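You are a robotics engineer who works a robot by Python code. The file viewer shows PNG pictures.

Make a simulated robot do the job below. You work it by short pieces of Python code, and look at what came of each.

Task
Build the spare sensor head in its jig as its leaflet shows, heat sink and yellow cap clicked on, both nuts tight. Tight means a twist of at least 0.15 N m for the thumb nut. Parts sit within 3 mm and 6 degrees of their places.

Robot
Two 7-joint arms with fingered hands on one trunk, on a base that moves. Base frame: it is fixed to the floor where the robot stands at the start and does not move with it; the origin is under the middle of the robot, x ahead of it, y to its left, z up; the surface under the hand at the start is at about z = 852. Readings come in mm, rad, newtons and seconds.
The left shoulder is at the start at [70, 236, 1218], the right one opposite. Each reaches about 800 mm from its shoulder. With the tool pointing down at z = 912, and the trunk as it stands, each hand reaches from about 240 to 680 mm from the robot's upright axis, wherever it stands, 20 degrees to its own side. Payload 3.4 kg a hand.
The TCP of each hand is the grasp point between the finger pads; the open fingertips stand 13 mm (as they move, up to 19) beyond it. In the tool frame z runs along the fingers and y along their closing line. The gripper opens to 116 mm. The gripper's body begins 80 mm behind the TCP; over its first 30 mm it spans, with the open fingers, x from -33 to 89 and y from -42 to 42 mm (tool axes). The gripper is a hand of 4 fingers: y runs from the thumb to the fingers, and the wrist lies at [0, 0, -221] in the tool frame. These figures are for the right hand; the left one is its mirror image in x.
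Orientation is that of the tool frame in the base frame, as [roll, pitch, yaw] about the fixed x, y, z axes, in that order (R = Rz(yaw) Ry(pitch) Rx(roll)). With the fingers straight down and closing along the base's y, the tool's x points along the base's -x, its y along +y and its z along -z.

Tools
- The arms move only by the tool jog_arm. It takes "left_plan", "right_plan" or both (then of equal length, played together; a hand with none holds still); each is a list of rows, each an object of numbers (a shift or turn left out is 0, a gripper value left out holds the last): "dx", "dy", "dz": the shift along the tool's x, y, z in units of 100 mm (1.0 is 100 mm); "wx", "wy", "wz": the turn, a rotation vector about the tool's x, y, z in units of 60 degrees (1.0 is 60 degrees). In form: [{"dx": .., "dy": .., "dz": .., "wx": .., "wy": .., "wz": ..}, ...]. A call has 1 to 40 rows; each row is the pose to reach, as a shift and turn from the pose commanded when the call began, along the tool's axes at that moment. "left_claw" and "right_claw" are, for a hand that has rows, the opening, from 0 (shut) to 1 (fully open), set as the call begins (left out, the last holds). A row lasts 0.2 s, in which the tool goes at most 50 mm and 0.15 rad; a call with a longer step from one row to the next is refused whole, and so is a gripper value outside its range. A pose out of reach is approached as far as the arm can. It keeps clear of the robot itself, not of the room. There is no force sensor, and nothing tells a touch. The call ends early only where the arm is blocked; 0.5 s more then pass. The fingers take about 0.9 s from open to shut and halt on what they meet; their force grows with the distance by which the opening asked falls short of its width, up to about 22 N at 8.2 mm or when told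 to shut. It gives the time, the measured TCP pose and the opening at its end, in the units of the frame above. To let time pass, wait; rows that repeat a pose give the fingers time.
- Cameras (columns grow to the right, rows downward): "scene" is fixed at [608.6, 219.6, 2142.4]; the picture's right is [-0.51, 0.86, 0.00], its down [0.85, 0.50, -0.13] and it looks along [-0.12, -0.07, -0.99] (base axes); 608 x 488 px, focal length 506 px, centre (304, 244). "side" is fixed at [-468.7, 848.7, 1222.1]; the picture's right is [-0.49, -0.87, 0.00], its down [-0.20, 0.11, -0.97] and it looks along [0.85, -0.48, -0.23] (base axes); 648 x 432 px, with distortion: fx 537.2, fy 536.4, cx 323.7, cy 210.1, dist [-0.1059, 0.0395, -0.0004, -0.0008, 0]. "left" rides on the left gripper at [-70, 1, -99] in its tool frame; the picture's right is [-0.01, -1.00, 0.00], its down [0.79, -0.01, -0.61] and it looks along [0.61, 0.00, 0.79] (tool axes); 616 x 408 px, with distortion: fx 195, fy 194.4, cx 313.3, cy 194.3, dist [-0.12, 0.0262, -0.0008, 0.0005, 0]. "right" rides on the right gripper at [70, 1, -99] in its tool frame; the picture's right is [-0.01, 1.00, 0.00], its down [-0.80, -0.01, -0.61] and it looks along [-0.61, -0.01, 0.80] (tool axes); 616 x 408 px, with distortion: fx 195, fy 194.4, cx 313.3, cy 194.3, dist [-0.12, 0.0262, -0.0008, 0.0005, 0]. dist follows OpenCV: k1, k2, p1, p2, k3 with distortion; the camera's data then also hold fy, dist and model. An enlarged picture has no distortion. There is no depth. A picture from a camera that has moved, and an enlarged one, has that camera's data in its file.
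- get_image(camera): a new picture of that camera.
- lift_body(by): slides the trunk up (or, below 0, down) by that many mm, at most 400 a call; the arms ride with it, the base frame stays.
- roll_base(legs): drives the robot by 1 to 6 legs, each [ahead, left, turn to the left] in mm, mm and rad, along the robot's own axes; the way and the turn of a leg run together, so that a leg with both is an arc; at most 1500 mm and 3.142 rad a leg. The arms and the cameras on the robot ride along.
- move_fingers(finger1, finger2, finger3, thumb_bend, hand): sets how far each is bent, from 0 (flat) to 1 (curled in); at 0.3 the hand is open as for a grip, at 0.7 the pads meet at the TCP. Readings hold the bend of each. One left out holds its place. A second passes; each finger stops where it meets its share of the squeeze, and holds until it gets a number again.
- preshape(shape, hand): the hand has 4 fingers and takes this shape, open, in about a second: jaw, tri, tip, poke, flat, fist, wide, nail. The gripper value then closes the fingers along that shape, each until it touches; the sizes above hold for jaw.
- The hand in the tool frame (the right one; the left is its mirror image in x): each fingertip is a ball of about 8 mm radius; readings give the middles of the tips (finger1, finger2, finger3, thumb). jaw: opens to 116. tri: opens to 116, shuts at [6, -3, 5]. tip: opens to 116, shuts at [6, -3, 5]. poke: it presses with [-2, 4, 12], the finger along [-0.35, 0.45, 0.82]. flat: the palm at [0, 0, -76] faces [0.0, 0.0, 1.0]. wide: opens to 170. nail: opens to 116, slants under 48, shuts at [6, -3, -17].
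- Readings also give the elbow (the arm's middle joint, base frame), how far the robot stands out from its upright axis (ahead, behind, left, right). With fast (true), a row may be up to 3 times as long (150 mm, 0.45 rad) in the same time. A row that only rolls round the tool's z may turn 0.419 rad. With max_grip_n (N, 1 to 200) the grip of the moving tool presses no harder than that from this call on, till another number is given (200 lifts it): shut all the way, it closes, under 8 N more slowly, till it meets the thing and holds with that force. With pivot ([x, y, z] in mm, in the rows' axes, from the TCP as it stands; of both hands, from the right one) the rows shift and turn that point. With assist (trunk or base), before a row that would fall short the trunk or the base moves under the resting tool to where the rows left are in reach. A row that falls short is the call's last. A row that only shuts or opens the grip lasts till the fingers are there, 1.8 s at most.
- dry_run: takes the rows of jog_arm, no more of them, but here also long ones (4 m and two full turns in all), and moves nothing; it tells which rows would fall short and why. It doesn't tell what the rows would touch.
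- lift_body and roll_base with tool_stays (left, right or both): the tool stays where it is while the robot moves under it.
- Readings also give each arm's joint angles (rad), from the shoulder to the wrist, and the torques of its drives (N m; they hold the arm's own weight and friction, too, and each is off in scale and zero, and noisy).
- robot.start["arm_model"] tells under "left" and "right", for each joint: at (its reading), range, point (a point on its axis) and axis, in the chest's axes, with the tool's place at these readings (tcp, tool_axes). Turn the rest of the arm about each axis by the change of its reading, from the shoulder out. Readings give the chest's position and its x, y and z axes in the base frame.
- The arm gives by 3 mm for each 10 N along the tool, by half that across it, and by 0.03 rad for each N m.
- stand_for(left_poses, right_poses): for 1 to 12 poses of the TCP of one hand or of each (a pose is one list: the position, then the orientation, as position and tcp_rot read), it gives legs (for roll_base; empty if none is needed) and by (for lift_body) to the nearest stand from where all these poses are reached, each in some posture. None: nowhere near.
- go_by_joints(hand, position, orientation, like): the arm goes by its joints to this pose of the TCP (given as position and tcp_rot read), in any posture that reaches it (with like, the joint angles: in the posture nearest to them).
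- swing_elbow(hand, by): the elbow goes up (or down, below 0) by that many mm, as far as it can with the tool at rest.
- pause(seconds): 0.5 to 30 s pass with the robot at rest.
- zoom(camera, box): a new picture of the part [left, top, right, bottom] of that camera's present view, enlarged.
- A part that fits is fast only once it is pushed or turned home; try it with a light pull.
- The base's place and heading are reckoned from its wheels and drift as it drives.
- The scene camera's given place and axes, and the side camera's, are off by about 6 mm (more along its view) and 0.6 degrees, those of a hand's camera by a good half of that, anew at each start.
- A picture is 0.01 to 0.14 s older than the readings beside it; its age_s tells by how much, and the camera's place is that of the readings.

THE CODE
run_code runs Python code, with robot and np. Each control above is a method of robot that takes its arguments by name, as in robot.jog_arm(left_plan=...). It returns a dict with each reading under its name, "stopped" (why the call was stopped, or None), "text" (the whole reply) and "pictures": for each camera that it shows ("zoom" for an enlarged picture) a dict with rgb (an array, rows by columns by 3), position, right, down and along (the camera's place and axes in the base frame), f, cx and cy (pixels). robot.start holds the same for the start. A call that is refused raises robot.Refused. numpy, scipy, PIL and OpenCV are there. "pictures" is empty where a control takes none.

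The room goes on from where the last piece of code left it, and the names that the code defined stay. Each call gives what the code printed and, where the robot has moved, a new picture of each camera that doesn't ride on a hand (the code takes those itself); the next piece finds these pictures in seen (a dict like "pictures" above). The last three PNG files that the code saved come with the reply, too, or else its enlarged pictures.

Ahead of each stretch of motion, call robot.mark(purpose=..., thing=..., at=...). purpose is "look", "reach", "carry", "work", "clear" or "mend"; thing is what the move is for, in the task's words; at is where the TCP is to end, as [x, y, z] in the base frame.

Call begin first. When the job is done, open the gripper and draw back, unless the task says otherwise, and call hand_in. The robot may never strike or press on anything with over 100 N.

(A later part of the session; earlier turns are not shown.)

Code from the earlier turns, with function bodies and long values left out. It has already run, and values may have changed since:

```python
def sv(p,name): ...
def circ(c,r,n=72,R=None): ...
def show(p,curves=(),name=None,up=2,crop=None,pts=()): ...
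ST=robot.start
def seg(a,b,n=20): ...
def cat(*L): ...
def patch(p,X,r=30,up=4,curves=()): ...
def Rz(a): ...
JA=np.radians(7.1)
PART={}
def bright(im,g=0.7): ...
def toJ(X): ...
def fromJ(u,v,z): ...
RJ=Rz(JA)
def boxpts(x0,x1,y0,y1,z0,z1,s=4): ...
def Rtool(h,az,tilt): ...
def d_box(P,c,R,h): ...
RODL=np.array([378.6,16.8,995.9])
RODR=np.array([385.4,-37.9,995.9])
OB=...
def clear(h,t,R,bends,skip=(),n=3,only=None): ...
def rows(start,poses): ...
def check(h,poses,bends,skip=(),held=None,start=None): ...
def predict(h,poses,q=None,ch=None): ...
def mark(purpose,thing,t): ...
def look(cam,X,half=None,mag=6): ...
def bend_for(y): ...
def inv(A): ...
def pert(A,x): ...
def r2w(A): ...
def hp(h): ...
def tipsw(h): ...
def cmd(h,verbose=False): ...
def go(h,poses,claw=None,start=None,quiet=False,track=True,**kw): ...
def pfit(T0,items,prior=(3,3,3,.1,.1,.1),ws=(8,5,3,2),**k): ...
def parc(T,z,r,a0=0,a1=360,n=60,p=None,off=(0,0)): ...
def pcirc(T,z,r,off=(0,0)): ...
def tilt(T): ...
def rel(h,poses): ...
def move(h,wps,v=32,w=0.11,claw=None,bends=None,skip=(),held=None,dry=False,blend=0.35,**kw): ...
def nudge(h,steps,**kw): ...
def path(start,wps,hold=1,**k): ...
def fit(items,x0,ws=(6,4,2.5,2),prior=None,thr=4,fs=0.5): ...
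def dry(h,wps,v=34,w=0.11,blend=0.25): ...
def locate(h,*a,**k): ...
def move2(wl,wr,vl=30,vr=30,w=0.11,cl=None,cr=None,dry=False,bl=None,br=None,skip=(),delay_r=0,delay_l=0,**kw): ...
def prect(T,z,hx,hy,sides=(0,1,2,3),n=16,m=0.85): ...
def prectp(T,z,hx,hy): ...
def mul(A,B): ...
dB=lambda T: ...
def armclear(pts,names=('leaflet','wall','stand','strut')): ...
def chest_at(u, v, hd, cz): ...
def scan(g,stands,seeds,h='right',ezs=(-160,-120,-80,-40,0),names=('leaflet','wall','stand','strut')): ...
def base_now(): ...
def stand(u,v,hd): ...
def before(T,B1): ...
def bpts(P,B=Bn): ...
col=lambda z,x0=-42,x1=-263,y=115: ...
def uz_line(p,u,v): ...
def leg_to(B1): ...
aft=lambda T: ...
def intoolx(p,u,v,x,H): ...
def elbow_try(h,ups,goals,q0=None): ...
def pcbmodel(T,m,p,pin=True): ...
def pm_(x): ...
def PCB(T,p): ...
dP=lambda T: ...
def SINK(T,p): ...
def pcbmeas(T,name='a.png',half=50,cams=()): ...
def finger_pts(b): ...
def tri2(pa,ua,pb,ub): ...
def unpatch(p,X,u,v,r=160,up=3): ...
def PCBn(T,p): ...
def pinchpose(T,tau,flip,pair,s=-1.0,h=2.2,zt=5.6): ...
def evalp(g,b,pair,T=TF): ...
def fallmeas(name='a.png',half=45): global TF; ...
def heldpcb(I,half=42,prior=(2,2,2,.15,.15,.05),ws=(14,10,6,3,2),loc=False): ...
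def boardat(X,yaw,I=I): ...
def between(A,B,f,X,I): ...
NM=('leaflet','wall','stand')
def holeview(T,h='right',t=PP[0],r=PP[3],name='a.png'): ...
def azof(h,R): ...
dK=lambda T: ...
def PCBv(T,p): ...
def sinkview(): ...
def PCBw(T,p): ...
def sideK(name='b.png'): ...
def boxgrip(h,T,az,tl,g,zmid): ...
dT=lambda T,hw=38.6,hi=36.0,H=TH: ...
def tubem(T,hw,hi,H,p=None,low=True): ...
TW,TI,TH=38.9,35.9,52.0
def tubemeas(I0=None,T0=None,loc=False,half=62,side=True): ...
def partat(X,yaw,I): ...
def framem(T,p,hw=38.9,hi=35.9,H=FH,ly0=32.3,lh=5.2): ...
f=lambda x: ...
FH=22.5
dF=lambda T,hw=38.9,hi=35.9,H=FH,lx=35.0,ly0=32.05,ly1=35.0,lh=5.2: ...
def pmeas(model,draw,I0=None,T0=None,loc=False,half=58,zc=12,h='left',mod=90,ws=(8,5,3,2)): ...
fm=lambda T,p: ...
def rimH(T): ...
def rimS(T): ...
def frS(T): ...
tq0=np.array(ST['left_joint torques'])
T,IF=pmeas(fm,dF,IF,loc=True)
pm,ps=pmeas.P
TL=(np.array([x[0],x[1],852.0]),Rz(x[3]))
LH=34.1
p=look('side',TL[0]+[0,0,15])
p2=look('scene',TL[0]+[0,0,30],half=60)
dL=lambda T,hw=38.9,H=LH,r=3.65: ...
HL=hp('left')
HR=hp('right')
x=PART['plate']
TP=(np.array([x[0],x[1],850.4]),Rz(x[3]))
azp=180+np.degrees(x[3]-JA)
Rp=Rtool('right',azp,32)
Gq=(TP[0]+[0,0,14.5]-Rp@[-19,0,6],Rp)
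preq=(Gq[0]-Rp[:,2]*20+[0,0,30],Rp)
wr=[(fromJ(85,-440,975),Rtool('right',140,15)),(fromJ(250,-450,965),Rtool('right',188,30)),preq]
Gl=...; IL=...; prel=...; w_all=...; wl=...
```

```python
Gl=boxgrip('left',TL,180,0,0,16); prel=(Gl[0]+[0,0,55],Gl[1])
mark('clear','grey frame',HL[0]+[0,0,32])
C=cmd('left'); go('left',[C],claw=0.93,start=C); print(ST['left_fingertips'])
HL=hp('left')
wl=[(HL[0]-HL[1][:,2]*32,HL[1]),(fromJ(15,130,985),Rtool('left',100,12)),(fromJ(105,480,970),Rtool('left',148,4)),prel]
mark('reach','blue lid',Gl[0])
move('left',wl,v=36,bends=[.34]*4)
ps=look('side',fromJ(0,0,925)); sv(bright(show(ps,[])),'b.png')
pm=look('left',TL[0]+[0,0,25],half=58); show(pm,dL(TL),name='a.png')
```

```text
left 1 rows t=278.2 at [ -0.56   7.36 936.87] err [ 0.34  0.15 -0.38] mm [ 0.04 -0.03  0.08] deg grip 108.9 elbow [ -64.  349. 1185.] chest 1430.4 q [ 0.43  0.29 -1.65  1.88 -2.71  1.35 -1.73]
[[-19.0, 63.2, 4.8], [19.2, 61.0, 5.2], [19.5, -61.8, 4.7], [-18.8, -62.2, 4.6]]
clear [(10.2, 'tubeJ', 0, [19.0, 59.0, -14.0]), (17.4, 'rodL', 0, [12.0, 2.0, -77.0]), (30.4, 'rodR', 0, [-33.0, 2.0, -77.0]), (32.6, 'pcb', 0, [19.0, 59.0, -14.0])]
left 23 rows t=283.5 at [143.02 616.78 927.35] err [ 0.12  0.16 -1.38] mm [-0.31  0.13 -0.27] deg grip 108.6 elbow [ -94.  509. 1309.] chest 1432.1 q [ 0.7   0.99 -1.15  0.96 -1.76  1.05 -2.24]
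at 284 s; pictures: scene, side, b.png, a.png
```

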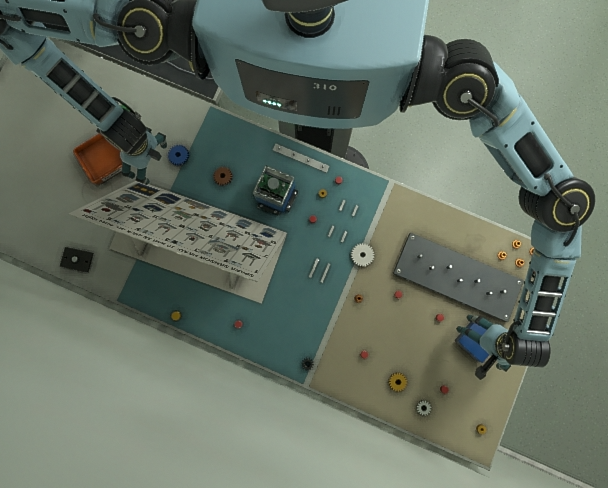

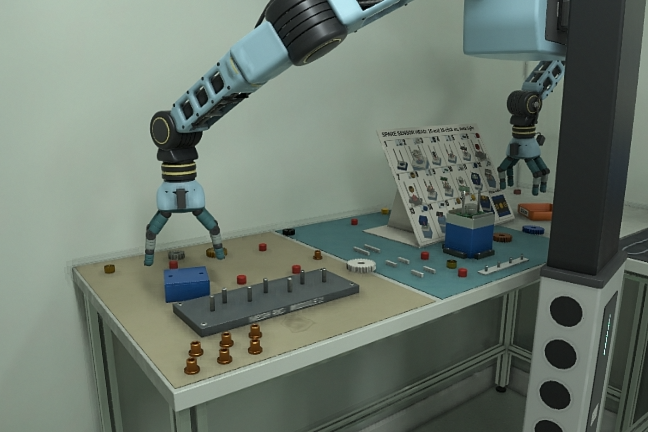

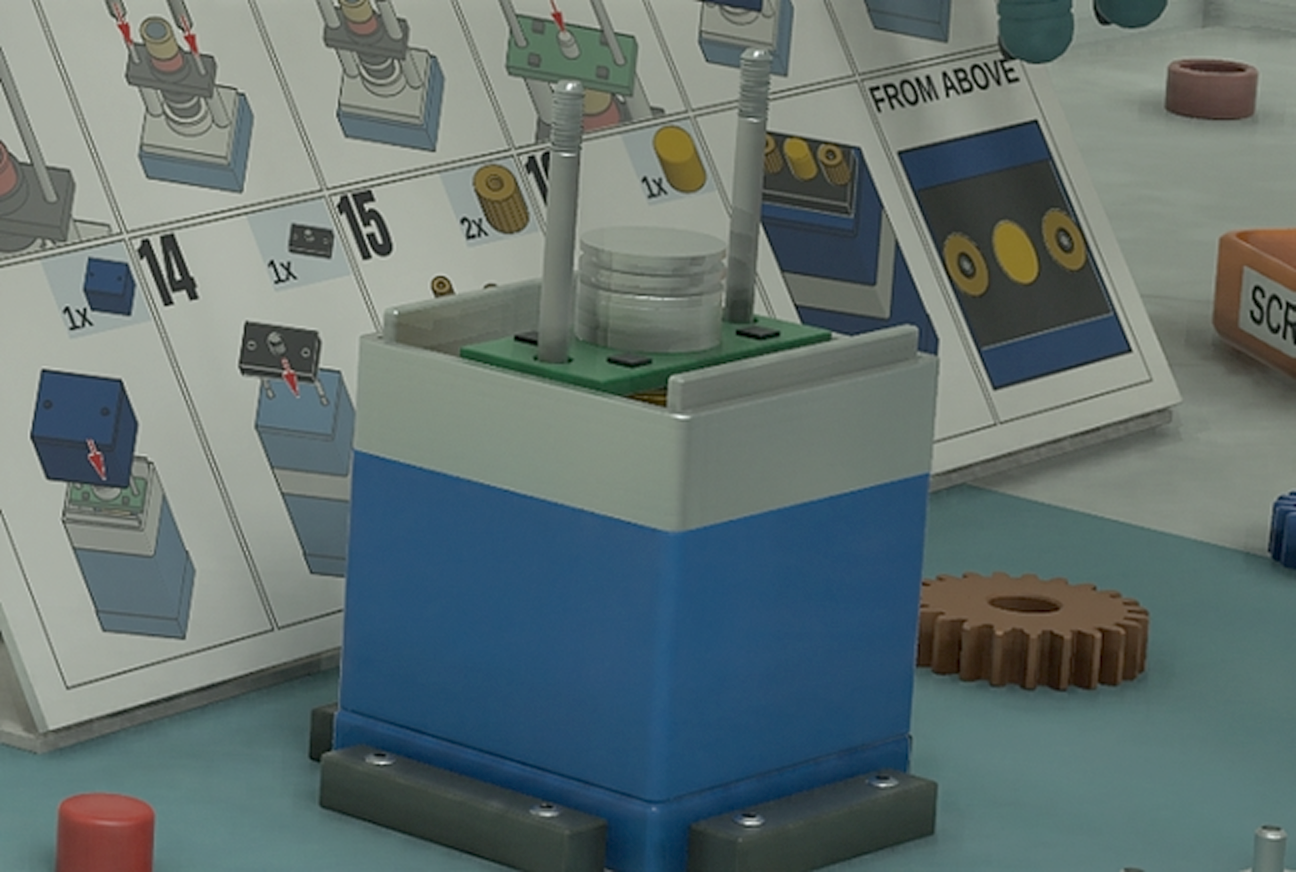

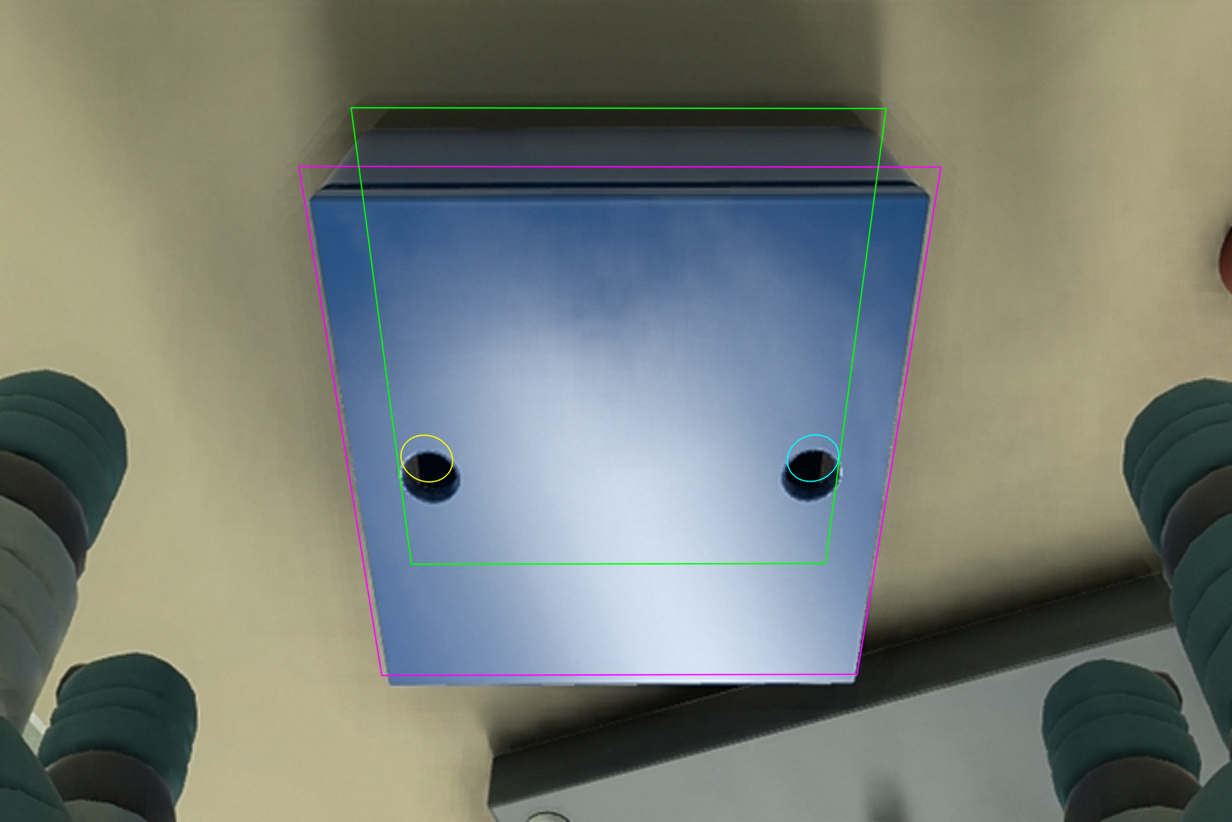

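```python
def lidm(T,p,hw=38.9,H=LH,r=4.0,low=True):
    L=[prect(T,H-.3,hw,hw,sides=(1,2,3),n=20,m=.85),parc(T,H,r,off=(0,27.5),n=24),parc(T,H,r,off=(0,-27.5),n=24),prect(T,H-.5,hw,hw,sides=(0,),n=10,m=.85)]
    if low: L.append(prect(T,0.3,hw,hw,sides=(0,),n=14,m=.8))
    return cat(*L)
T0=(TL[0]+TL[1]@[-2.8,0,-.5],TL[1])
g=lambda x:pert(T0,np.r_[x[:3],0,0,x[3]])
xl=fit([(pm,lambda x:lidm(g(x),pm,38.9,x[4],x[5]))],np.r_[0,0,0,0,LH,4.0],ws=(8,5,3,2),prior=(5,5,3,.1,1,1),thr=2); TL2=g(xl); print(fit.info,toJ(TL2[0]),np.degrees(np.arctan2(TL2[1][1,0],TL2[1][0,0])-JA),xl[4:])
show(pm,dL(TL2,38.9,xl[4],xl[5]),name='a.png')
ps=look('side',TL2[0]+[0,0,45]); show(ps,dL(TL2,38.9,xl[4],xl[5])+[[q] for q in tipsw('left')],name='b.png')
```

```text
[(105, 132, 0.39)] [139.49 617.83 849.85] -19.210547840102567 [34.39  4.05]
at 284 s; pictures: a.png, b.png
```

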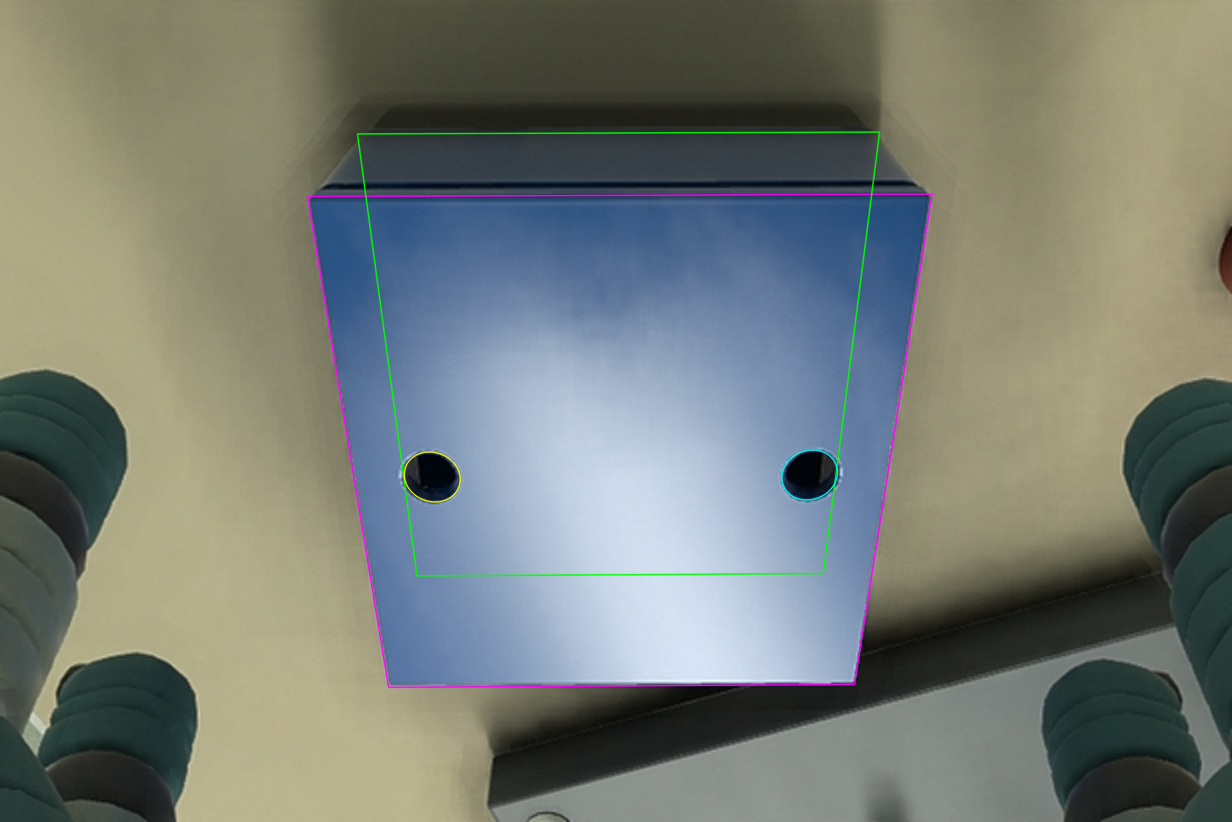

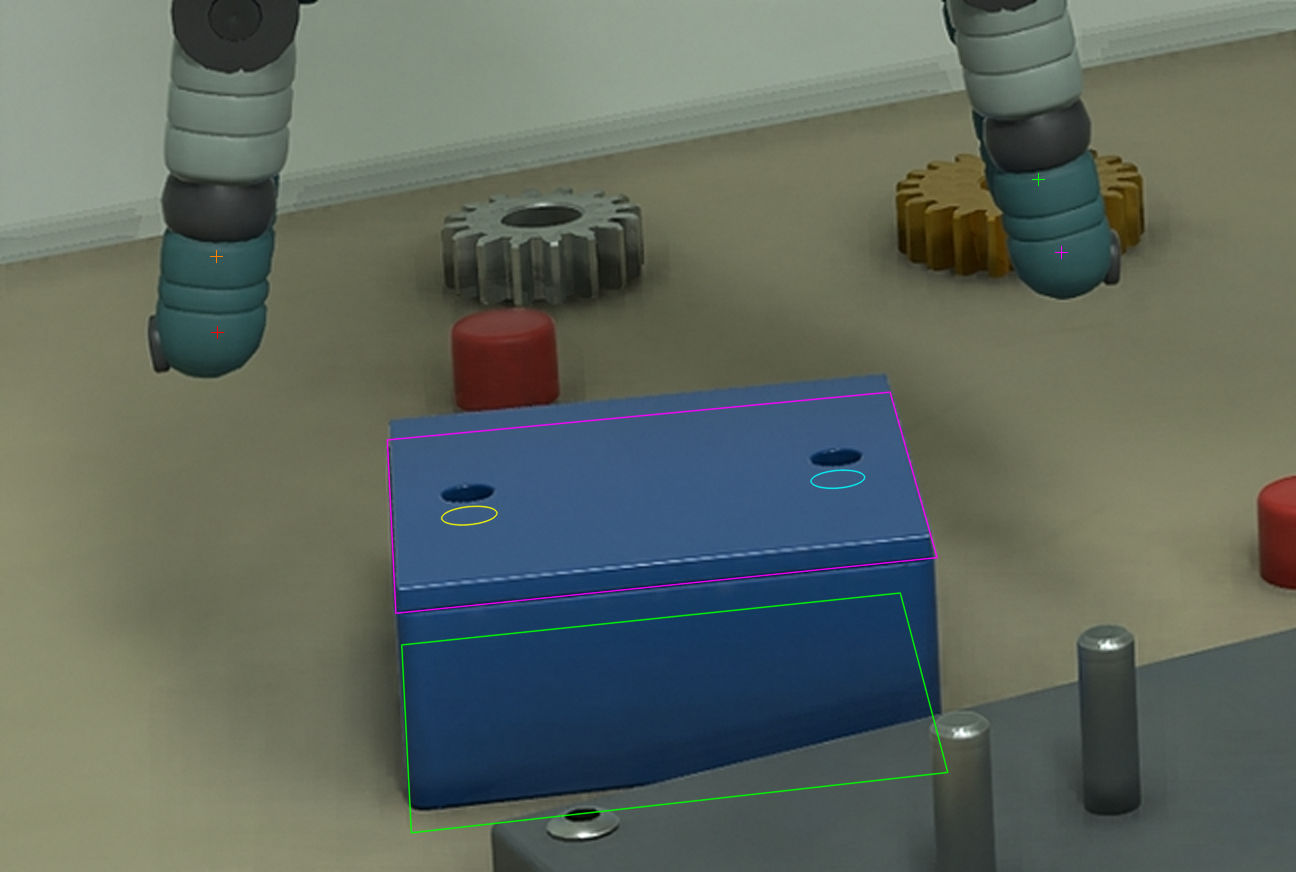

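```python
TLg=(np.r_[(TL2[0]+TL2[1]@[0.8,0,0])[:2],851.0],TL2[1]); Gl=boxgrip('left',TLg,180,0,0,16)
mark('reach','blue lid',Gl[0])
pp=path(hp('left'),[Gl],v=24); q,C=rel('left',pp); tx=robot.dry_run(left_plan=rows(C,q))['text'].split('\n')[0]; print(tx)
if 'every row' in tx:
    move('left',[Gl],v=24,claw=0.82,bends=[bend_for(55.5)]*4)
    C=cmd('left'); go('left',[C],claw=0.0,start=C)
    LH=34.3; dL=lambda T,hw=38.8,H=LH,r=4.0:[prectp(T,H,hw,hw),prectp(T,0,hw,hw),pcirc(T,H,r,(0,27.5)),pcirc(T,H,r,(0,-27.5))]
    lm=lambda T,p:lidm(T,p,38.8,LH,4.0)
    T,IL=pmeas(lm,dL,T0=TL2,zc=25,ws=(12,8,5,3,2)); print(((tipsw('left')-T[0])@T[1]).round(1))
```

```text
every row is in reach
clear [(7.3, 'table', 4, [-19.0, 56.0, 5.0]), (7.8, 'lid', 4, [19.0, 56.0, -14.0]), (22.7, 'rig', 4, [19.0, -56.0, -24.0]), (32.4, 'o5', 4, [-19.0, -56.0, 5.0])]
left 6 rows t=285.2 at [140.28 617.31 871.12] err [-0.15 -0.11 -1.46] mm [-0.25 -0.15 -0.21] deg grip 95.8 elbow [ -62.  479. 1272.] chest 1432.1 q [ 0.68  0.79 -1.14  0.62 -1.72  0.94 -2.4 ]
left 1 rows t=286.9 at [140.45 617.29 871.05] err [-0.06 -0.01 -0.65] mm [-0.06 -0.04 -0.19] deg grip 70.8 elbow [ -62.  479. 1272.] chest 1432.1 q [ 0.68  0.78 -1.14  0.62 -1.72  0.94 -2.4 ]
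[(129, 132, 0.29)] [140.19 618.51 850.87] tilt [0.   0.02] yaw -19.01 torques [9.35, 7.75, 2.58, 0.33, 0.02, -0.04, -0.03]
[[ 19.7  43.6  15.4]
 [-17.1  44.2  14.8]
 [-18.3 -44.2  14.1]
 [ 19.5 -44.7  15.7]]
at 287 s; pictures: scene, side, a.png, b.png
```

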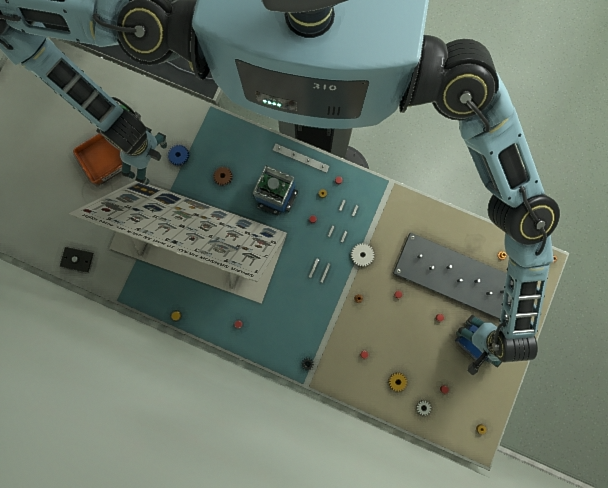

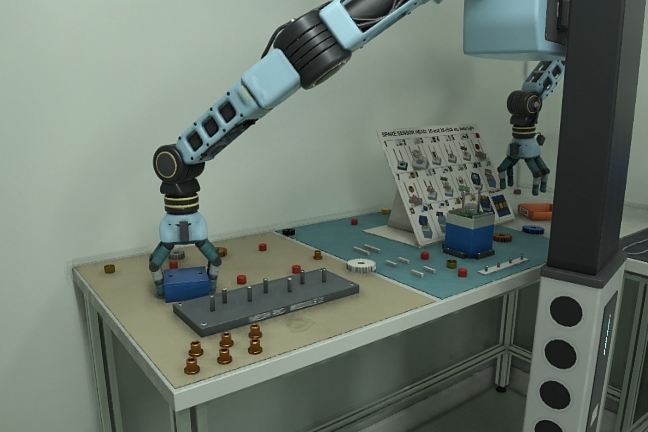

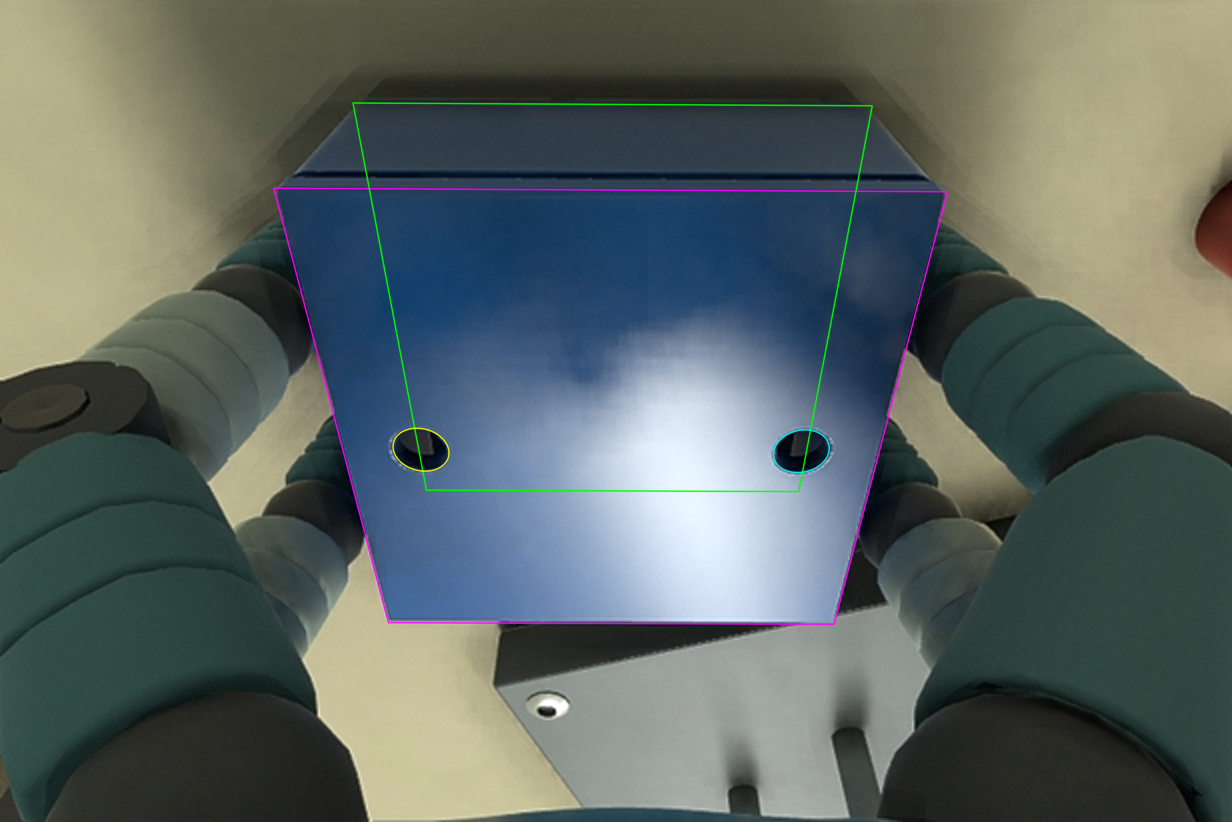

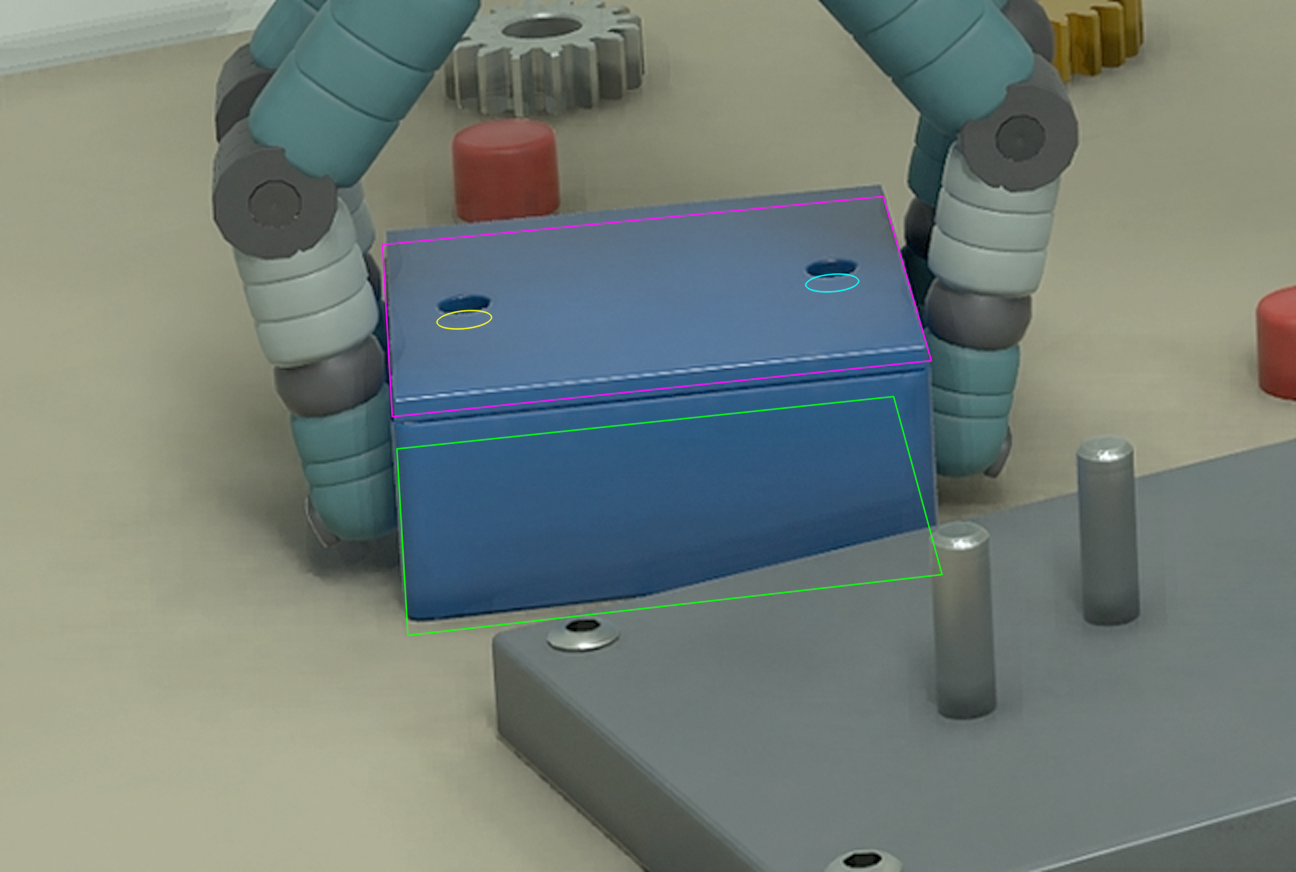

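```python
HR=hp('right')
for tl in (10,15,20,40,50):
    Rp=Rtool('right',azp,tl); Gq=(TP[0]+[0,0,8]-Rp@[-19,0,5.5],Rp); preq=(Gq[0]-Rp[:,2]*20+[0,0,30],Rp); IQ=mul(inv(Gq),TP)
    wr=[(fromJ(95,-445,975),Rtool('right',140,tl*.6)),(fromJ(255,-460,950),Rtool('right',188,tl)),preq,Gq]
    print(tl,'in',dry('right',wr,v=48,w=0.148),clear('right',*Gq,[.4]*4,skip=('plate','table')))
    pp=path(HR,wr,v=30); qq,e,pts=predict('right',pp); print('   ',qq,round(e,1),toJ(r2w((pts[3],np.eye(3)))[0]).round(0),armclear(pts,NM))
    back=[partat(fromJ(240,-455,900),8,IQ),partat(fromJ(70,-400,950),0,IQ),partat(fromJ(20,-90,1004),0,IQ),partat(fromJ(0,0,1001),0,IQ),partat(fromJ(0,0,977),0,IQ)]
    pp=path(HR,wr+back,v=60,w=0.2); q,C=rel('right',pp); print('   all',len(pp),robot.dry_run(right_plan=rows(C,q[:40]))['text'].split('\n')[0][:260])
```

```text
10 in (20, 'every row is in reach') [(-12.2, 'wall', [89.0, 12.0, -92.0]), (42.3, 'stand', [-19.0, -52.0, -5.0]), (43.3, 'leaflet', [0.0, 0.0, -221.0])]
    [ 0.71  0.9  -1.45  0.64 -1.3   0.66 -1.97] 0.0 [ 124. -349. 1289.] [(166, 'leaflet'), (14, 'leaflet')]
   all 29 right hand would fall short: row 22, 23, 24, 25, 26, 27, 28, 29 (row 22: joint 3, 5 at its end (1 is at the shoulder); short by 40.0 mm and 0.017 rad; another posture of the arm reaches the last pose; with assist the robot looks for a place from which the rows
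15 in (20, 'every row is in reach') [(-2.1, 'wall', [89.0, 12.0, -92.0]), (34.0, 'leaflet', [0.0, 0.0, -221.0]), (41.4, 'stand', [-19.0, -53.0, -8.0])]
    [ 0.62  0.98 -1.35  0.78 -1.35  0.55 -1.93] 0.0 [ 108. -368. 1292.] [(181, 'leaflet'), (18, 'leaflet')]
   all 29 right hand would fall short: row 21, 22, 23, 24, 25, 26, 27, 28, 29 (row 21: joint 3, 5 at its end (1 is at the shoulder); short by 31.0 mm and 0.0 rad; another posture of the arm reaches the last pose; with assist the robot looks for a place from which the ro
20 in (20, 'every row is in reach') [(8.7, 'wall', [89.0, 12.0, -92.0]), (27.6, 'leaflet', [0.0, 0.0, -221.0]), (40.2, 'stand', [-19.0, -53.0, -11.0])]
    [ 0.46  1.02 -1.14  0.87 -1.45  0.47 -1.92] 0.0 [  87. -380. 1288.] [(193, 'leaflet'), (22, 'leaflet')]
   all 29 right hand would fall short: row 20, 21, 22, 23, 24, 25, 26, 27, 28, 29 (row 20: joint 3, 5 at its end (1 is at the shoulder); short by 16.0 mm and 0.0 rad; another posture of the arm reaches the last pose; with assist the robot looks for a place from which th
40 in (20, 'right hand would fall short: row 7, 8, 9, 10, 11, 12, 13, 14, 15, 16, 17, 18, 19, 20 (row 7: joint 3, 5 at its end (1 is at the shoulder); short by 13.0 mm and 0.105 rad; another posture of the arm reaches the last pose; with assist the robot looks for a place') [(23.8, 'leaflet', [0.0, 0.0, -221.0]), (31.2, 'wall', [19.0, 52.0, 5.0]), (32.9, 'stand', [-19.0, -54.0, -24.0])]
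    [ 1.02  0.98 -2.51  0.98 -1.42 -0.46 -1.16] 170.4 [ 130. -369. 1325.] [(193, 'leaflet'), (35, 'leaflet')]
   all 29 right hand would fall short: row 6, 7, 8, 9, 10, 11, 12, 13, 14, 15, 16, 17, 18, 19, 20, 21, 22, 23, 24, 25, 26, 27, 28, 29 (row 6: joint 3, 5 at its end (1 is at the shoulder); short by 19.0 mm and 0.157 rad; another posture of the arm reaches the last pose; 
50 in (21, 'right hand would fall short: row 5, 6, 7, 8, 9, 10, 11, 12, 13, 14, 15, 16, 17, 18, 19, 20, 21 (row 5: joint 3, 5 at its end (1 is at the shoulder); short by 6.0 mm and 0.052 rad; another posture of the arm reaches the last pose; with assist the robot looks fo') [(27.8, 'leaflet', [0.0, 0.0, -221.0]), (28.1, 'stand', [-19.0, -55.0, -31.0]), (35.8, 'wall', [19.0, 52.0, 5.0])]
    [ 0.88  0.95 -2.47  0.92 -1.29 -0.7  -1.26] 165.4 [ 120. -365. 1303.] [(181, 'leaflet'), (42, 'leaflet')]
   all 29 right hand would fall short: row 4, 5, 6, 7, 8, 9, 10, 11, 12, 13, 14, 15, 16, 17, 18, 19, 20, 21, 22, 23, 24, 25, 26, 27, 28, 29 (row 4: joint 3, 5 at its end (1 is at the shoulder); short by 7.0 mm and 0.052 rad; another posture of the arm reaches the last p
at 287 s; pictures: scene, side
```

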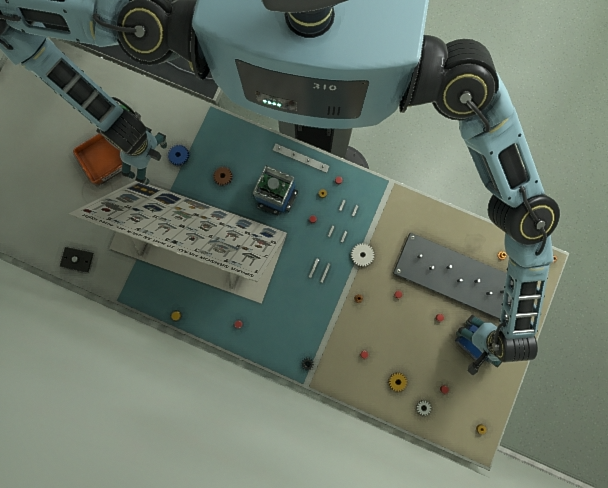

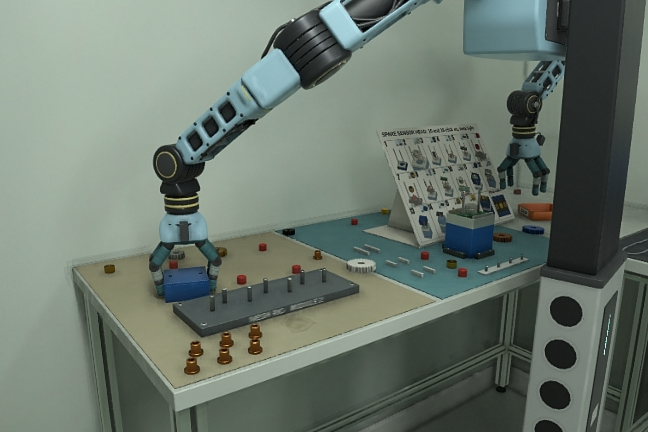

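```python
lp=boxpts(-38.9,38.9,-38.9,38.9,0,LH,s=3)[:,:3]; lp=lp[(np.abs(lp[:,:2]).max(1)>38.8)]; lp=np.r_[lp,lp*[TI/TW,TI/TW,1]]; heldL=IL[0]+lp@IL[1].T
HL=hp('left'); Hov=partat(fromJ(-.4,.5,1005),0,IL); Lo=partat(fromJ(-.4,.4,969),0,IL)
w1=[(HL[0]+[0,0,55],HL[1]),partat(fromJ(90,320,990),-10,IL),partat(fromJ(22,70,1012),-1,IL),Hov]
pp=path(HL,w1,v=36,hold=0)+path(Hov,[Lo],v=16)
print(check('left',pp,[.44]*4,held=heldL,skip=('lid','table'),start=HL))
q,C=rel('left',pp); tx=robot.dry_run(left_plan=rows(C,q))['text'].split('\n')[0]; print(len(pp),tx)
if 'every row' in tx:
    mark('carry','blue lid',partat(fromJ(-.4,.3,942.5),0,IL)[0])
    go('left',q,start=C); del OB['lid']
    T,IL=pmeas(lm,dL,IL,loc=True,zc=15,half=64)
```

```text
[(5.1, 'held:rodR', 24), (6.0, 'held:rodL', 27), (14.8, 'rodL', 26, [19.0, 46.0, 5.0]), (15.8, 'rodR', 25, [19.0, -46.0, 5.0]), (18.6, 'held:rig', 2), (21.0, 'held:tubeJ', 27)]
29 every row is in reach
left 29 rows t=293.6 at [  0.01  -1.48 989.89] err [-0.26 -0.83  0.37] mm [-0.19  0.27 -0.16] deg grip 70.4 elbow [  25.  304. 1228.] chest 1431.3 q [ 0.76  0.05 -1.84  1.89 -2.43  1.59  0.13]
locate left [('jf_l', 0.1), ('jf_r', 0.1)] shift [ 0.34 -2.26  0.66] mm [-0.05 -0.02 -0.06] deg
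[(94, 132, 0.48)] [  0.39  -2.4  970.54] tilt [ 0.6  -0.16] yaw -0.13 torques [5.98, -4.37, 3.9, 3.85, -0.06, 0.04, -0.02]
at 294 s; pictures: scene, side, a.png, b.png
```

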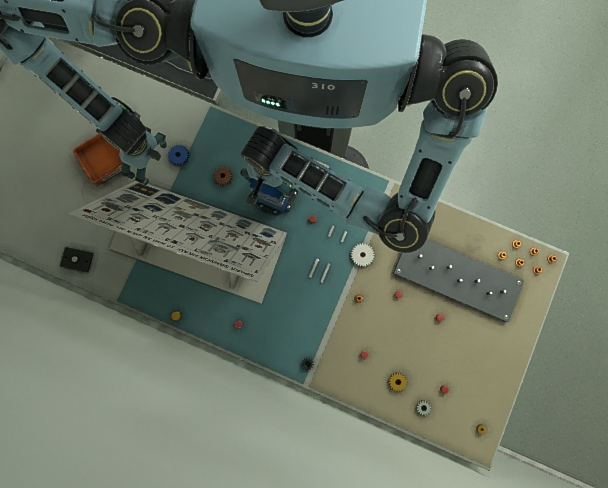

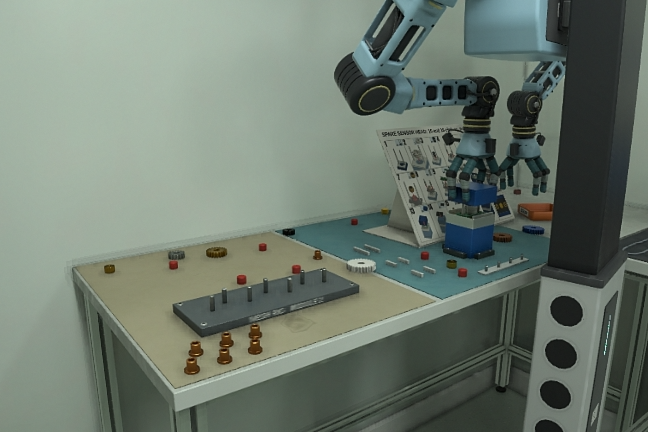

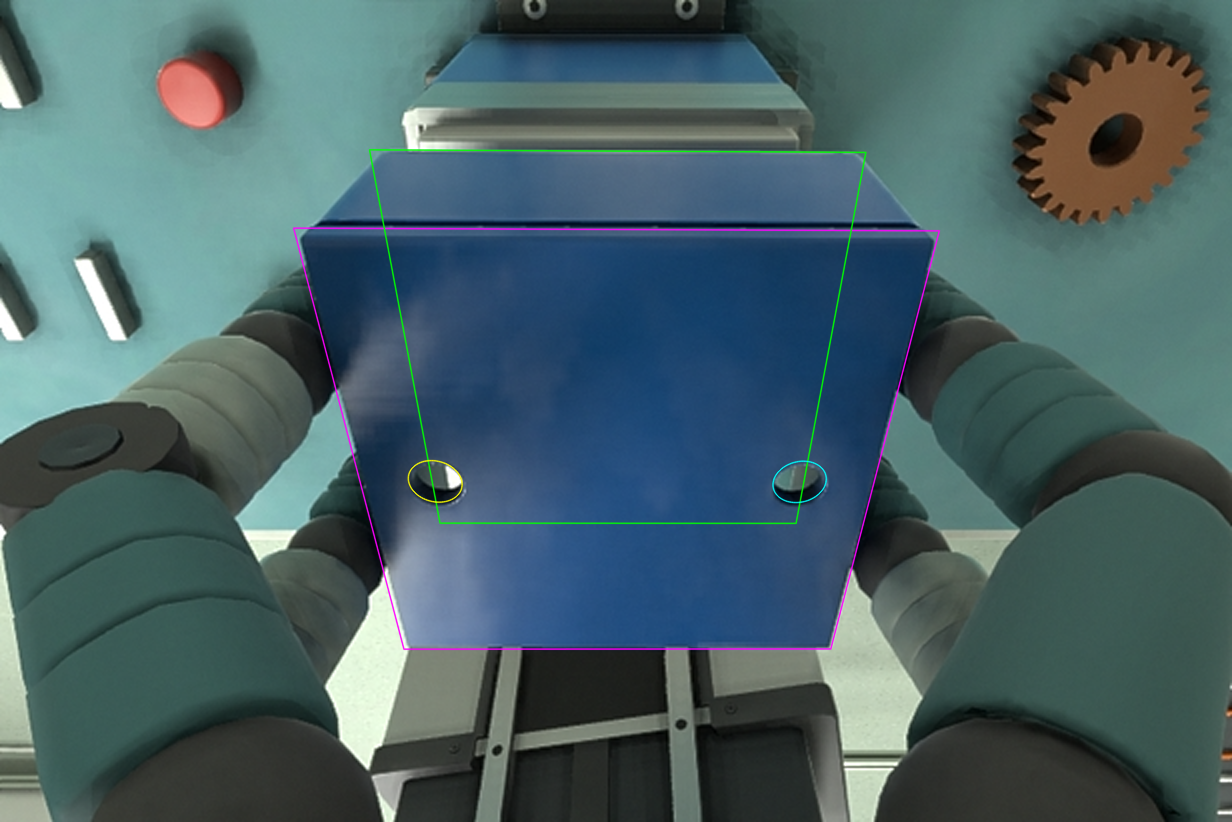

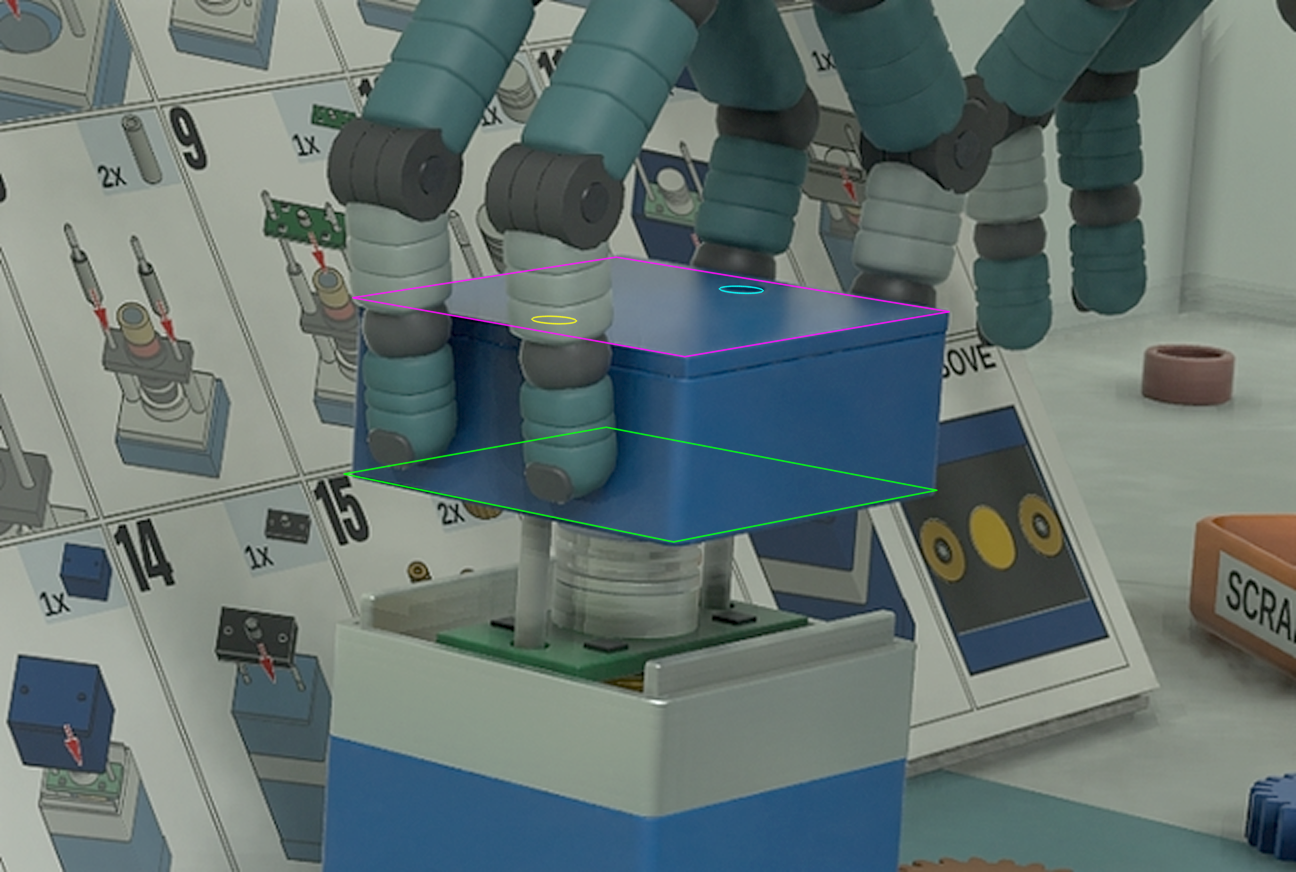

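```python
pm,ps=pmeas.P
def lid2(T,p):
    if p['cam']=='side': return cat(prect(T,LH-.3,38.8,38.8,sides=(0,3,2),n=20,m=.85),prect(T,0.2,38.8,38.8,sides=(1,2),n=24,m=.85))
    return cat(prect(T,LH-.3,38.8,38.8,sides=(1,2,3),n=20,m=.85),parc(T,LH,4.0,off=(0,27.5),n=24),parc(T,LH,4.0,off=(0,-27.5),n=24),prect(T,0.3,38.8,38.8,sides=(0,),n=20,m=.8))
def lidfit(T0,pm,ps):
    Th=pfit(T0,[(pm,lambda T:lid2(T,pm))],prior=(3,3,3,.05,.05,.05),ws=(5,3,2),thr=2); print('hand',fit.info,toJ(Th[0]),tilt(Th),np.degrees(np.arctan2(Th[1][1,0],Th[1][0,0])-JA).round(2))
    Tb=pfit(Th,[(pm,lambda T:lid2(T,pm)),(ps,lambda T:lid2(T,ps))],prior=(3,3,3,.05,.05,.05),ws=(4,3,2),thr=2); print('both',fit.info,toJ(Tb[0]),tilt(Tb),np.degrees(np.arctan2(Tb[1][1,0],Tb[1][0,0])-JA).round(2))
    return Th,Tb
Th,Tb=lidfit((T[0]+RJ@[-1,0,-.5],T[1]),pm,ps)
TFJ=(fromJ(-.5,0,920),RJ)
def frH(T): return cat(prect(T,FH-.3,38.9,38.9,sides=(0,),n=20,m=.8),prect(T,0,38.9,38.9,sides=(0,),n=20,m=.8),*[seg(T[0]+T[1]@[38.0,s*38.0,z0],T[0]+T[1]@[38.0,s*38.0,z1],10) for s in(1,-1) for z0,z1 in((2,20),(-45,-3))])
Tf=pfit(TFJ,[(pm,frH)],prior=(2,2,.3,.002,.002,.02),ws=(5,3,2),thr=2); print('frame by hand',fit.info,toJ(Tf[0]))
rods=[circ(r_+RJ@[-.7,.8,0],1.9) for r_ in(RODL,RODR)]
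sv(bright(show(pm,dL(Th)+[prectp(Tf,FH,38.9,38.9)]+rods)),'a.png'); sv(bright(show(ps,dL(Tb)+[prectp(Tf,FH,38.9,38.9)]+rods)),'b.png')
```

```text
hand [(104, 128, 0.34)] [ -0.26  -2.56 970.07] [0.29 0.05] -0.09
both [(99, 128, 0.56), (71, 108, 0.38)] [  0.46  -2.9  970.43] [-0.13  1.18] 0.5
frame by hand [(75, 80, 0.38)] [  0.31  -0.34 920.03]
at 294 s; pictures: a.png, b.png
```

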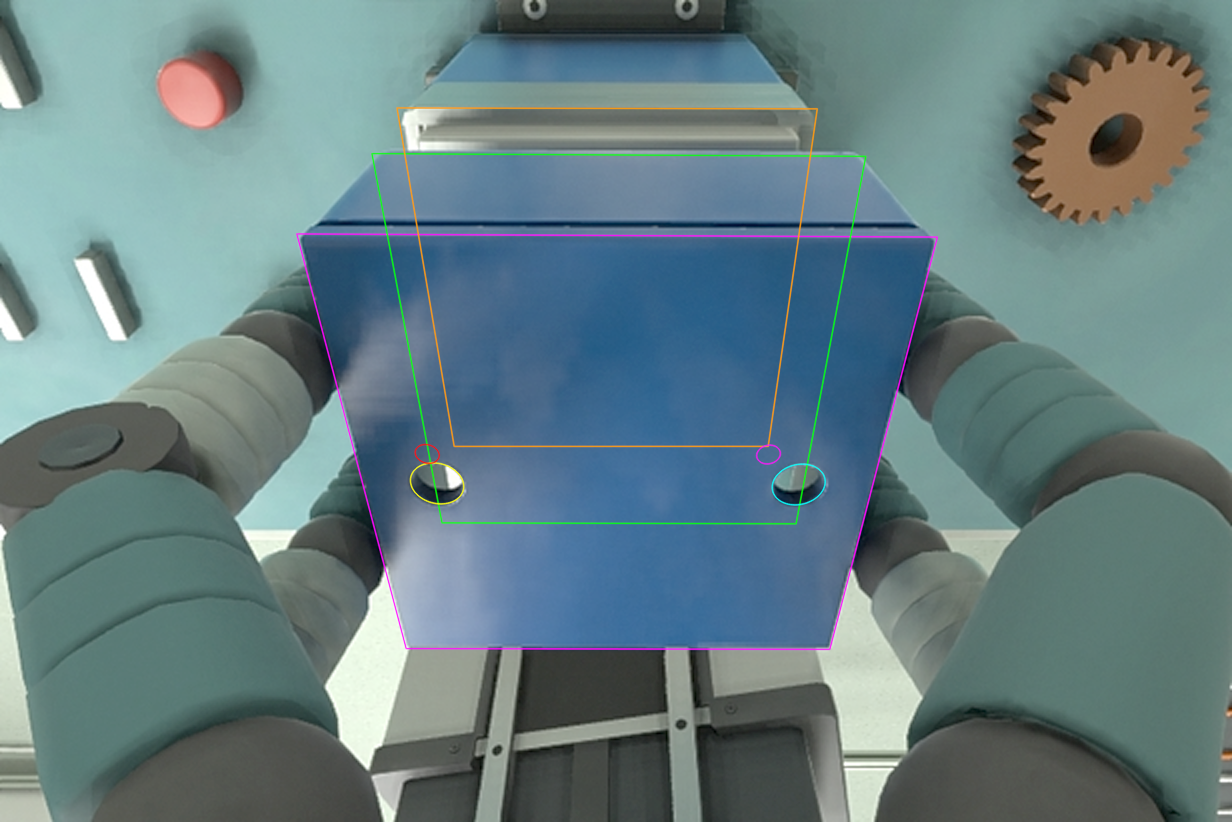

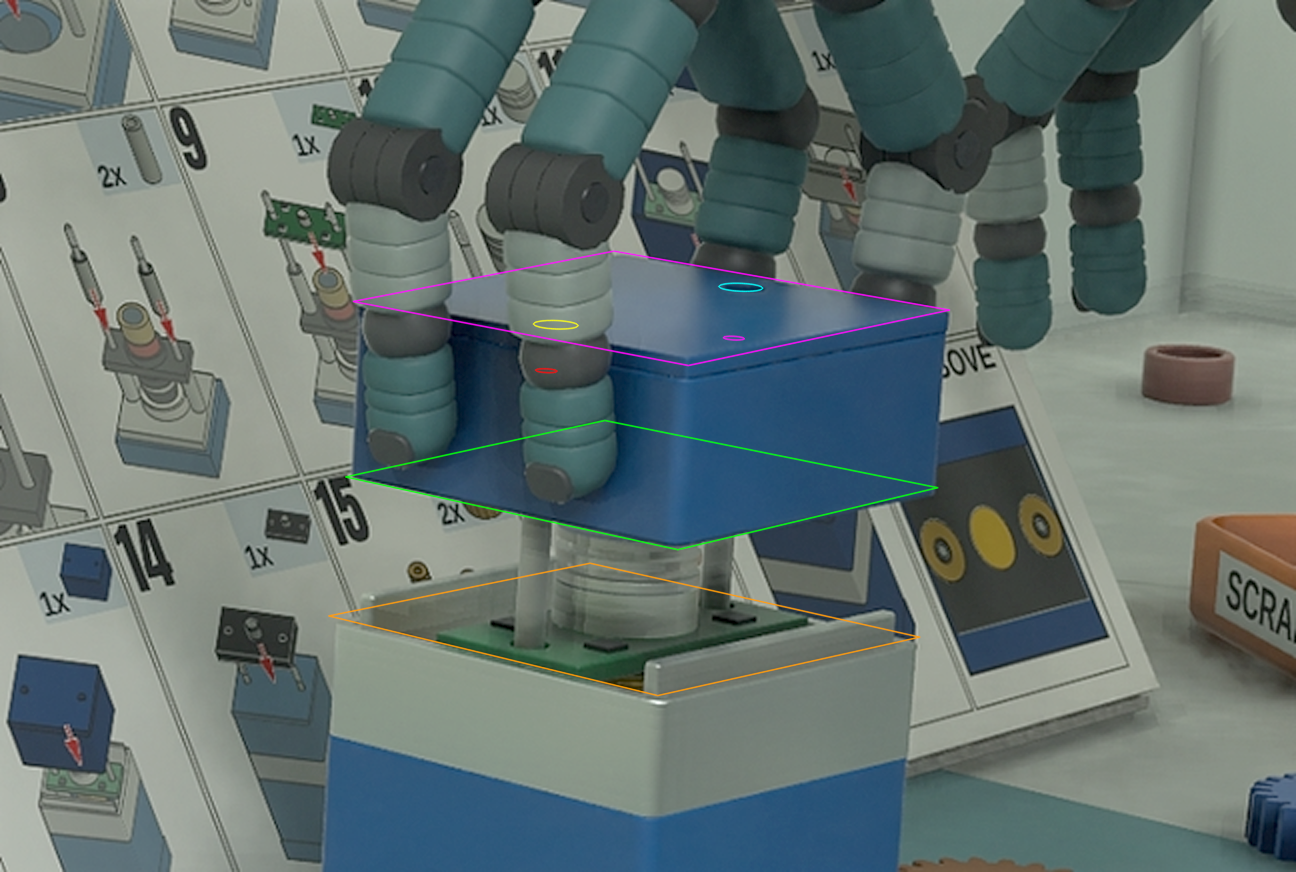

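```python
IL=mul(inv(hp('left')),Th); tq0=np.array(ST['left_joint torques'])
nudge('left',[[-.1,1.6,-.3],[-.15,2.8,-1],[-.15,2.9,-2.2],[-.15,2.9,-3.6],[-.15,2.9,-5],[-.15,2.9,-6.2],[-.15,2.9,-6.2]])
def lidlook():
    locate('left',look('left',fromJ(0,0,865),half=75)); T0=mul(hp('left'),IL); pm=look('left',T0[0]+[0,0,15],half=64); ps=look('side',T0[0])
    Th=pfit(T0,[(pm,lambda T:lid2(T,pm))],prior=(3,3,3,.05,.05,.05),ws=(4,3,2),thr=2); print('hand',fit.info,toJ(Th[0]),tilt(Th),np.degrees(np.arctan2(Th[1][1,0],Th[1][0,0])-JA).round(2),np.array(ST['left_joint torques'])-tq0)
    Tf=pfit((fromJ(.3,-.3,920),RJ),[(pm,frH)],prior=(2,2,.3,.002,.002,.02),ws=(5,3,2),thr=2); print('frame by hand',fit.info,toJ(Tf[0]))
    pz=look('left',T0[0]+[0,0,30],half=38); im=show(pz,dL(Th)[2:]+rods).astype(float); sv(np.clip((im/255)**0.7*280,0,255).astype(np.uint8),'a.png'); sv(bright(show(ps,[])),'b.png'); return Th
Th=lidlook()
```

```text
left 7 rows t=295.2 at [  0.57   1.07 984.13] err [ 0.68 -0.84  0.47] mm [-0.16  0.12 -0.17] deg grip 70.4 elbow [  19.  307. 1228.] chest 1431.3 q [ 0.76  0.06 -1.85  1.89 -2.44  1.57  0.13]
locate left [('jf_l', 0.1), ('jf_r', 0.1)] shift [-0.19 -1.93  0.33] mm [-0.04  0.   -0.05] deg
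hand [(120, 128, 0.49)] [  0.13   0.31 964.13] [-0.11  0.13] -0.05 [-0.85  0.32 -0.07 -0.37 -0.02 -0.12 -0.03]
frame by hand [(73, 80, 0.4)] [  0.24  -0.27 920.05]
at 295 s; pictures: scene, side, a.png, b.png
```

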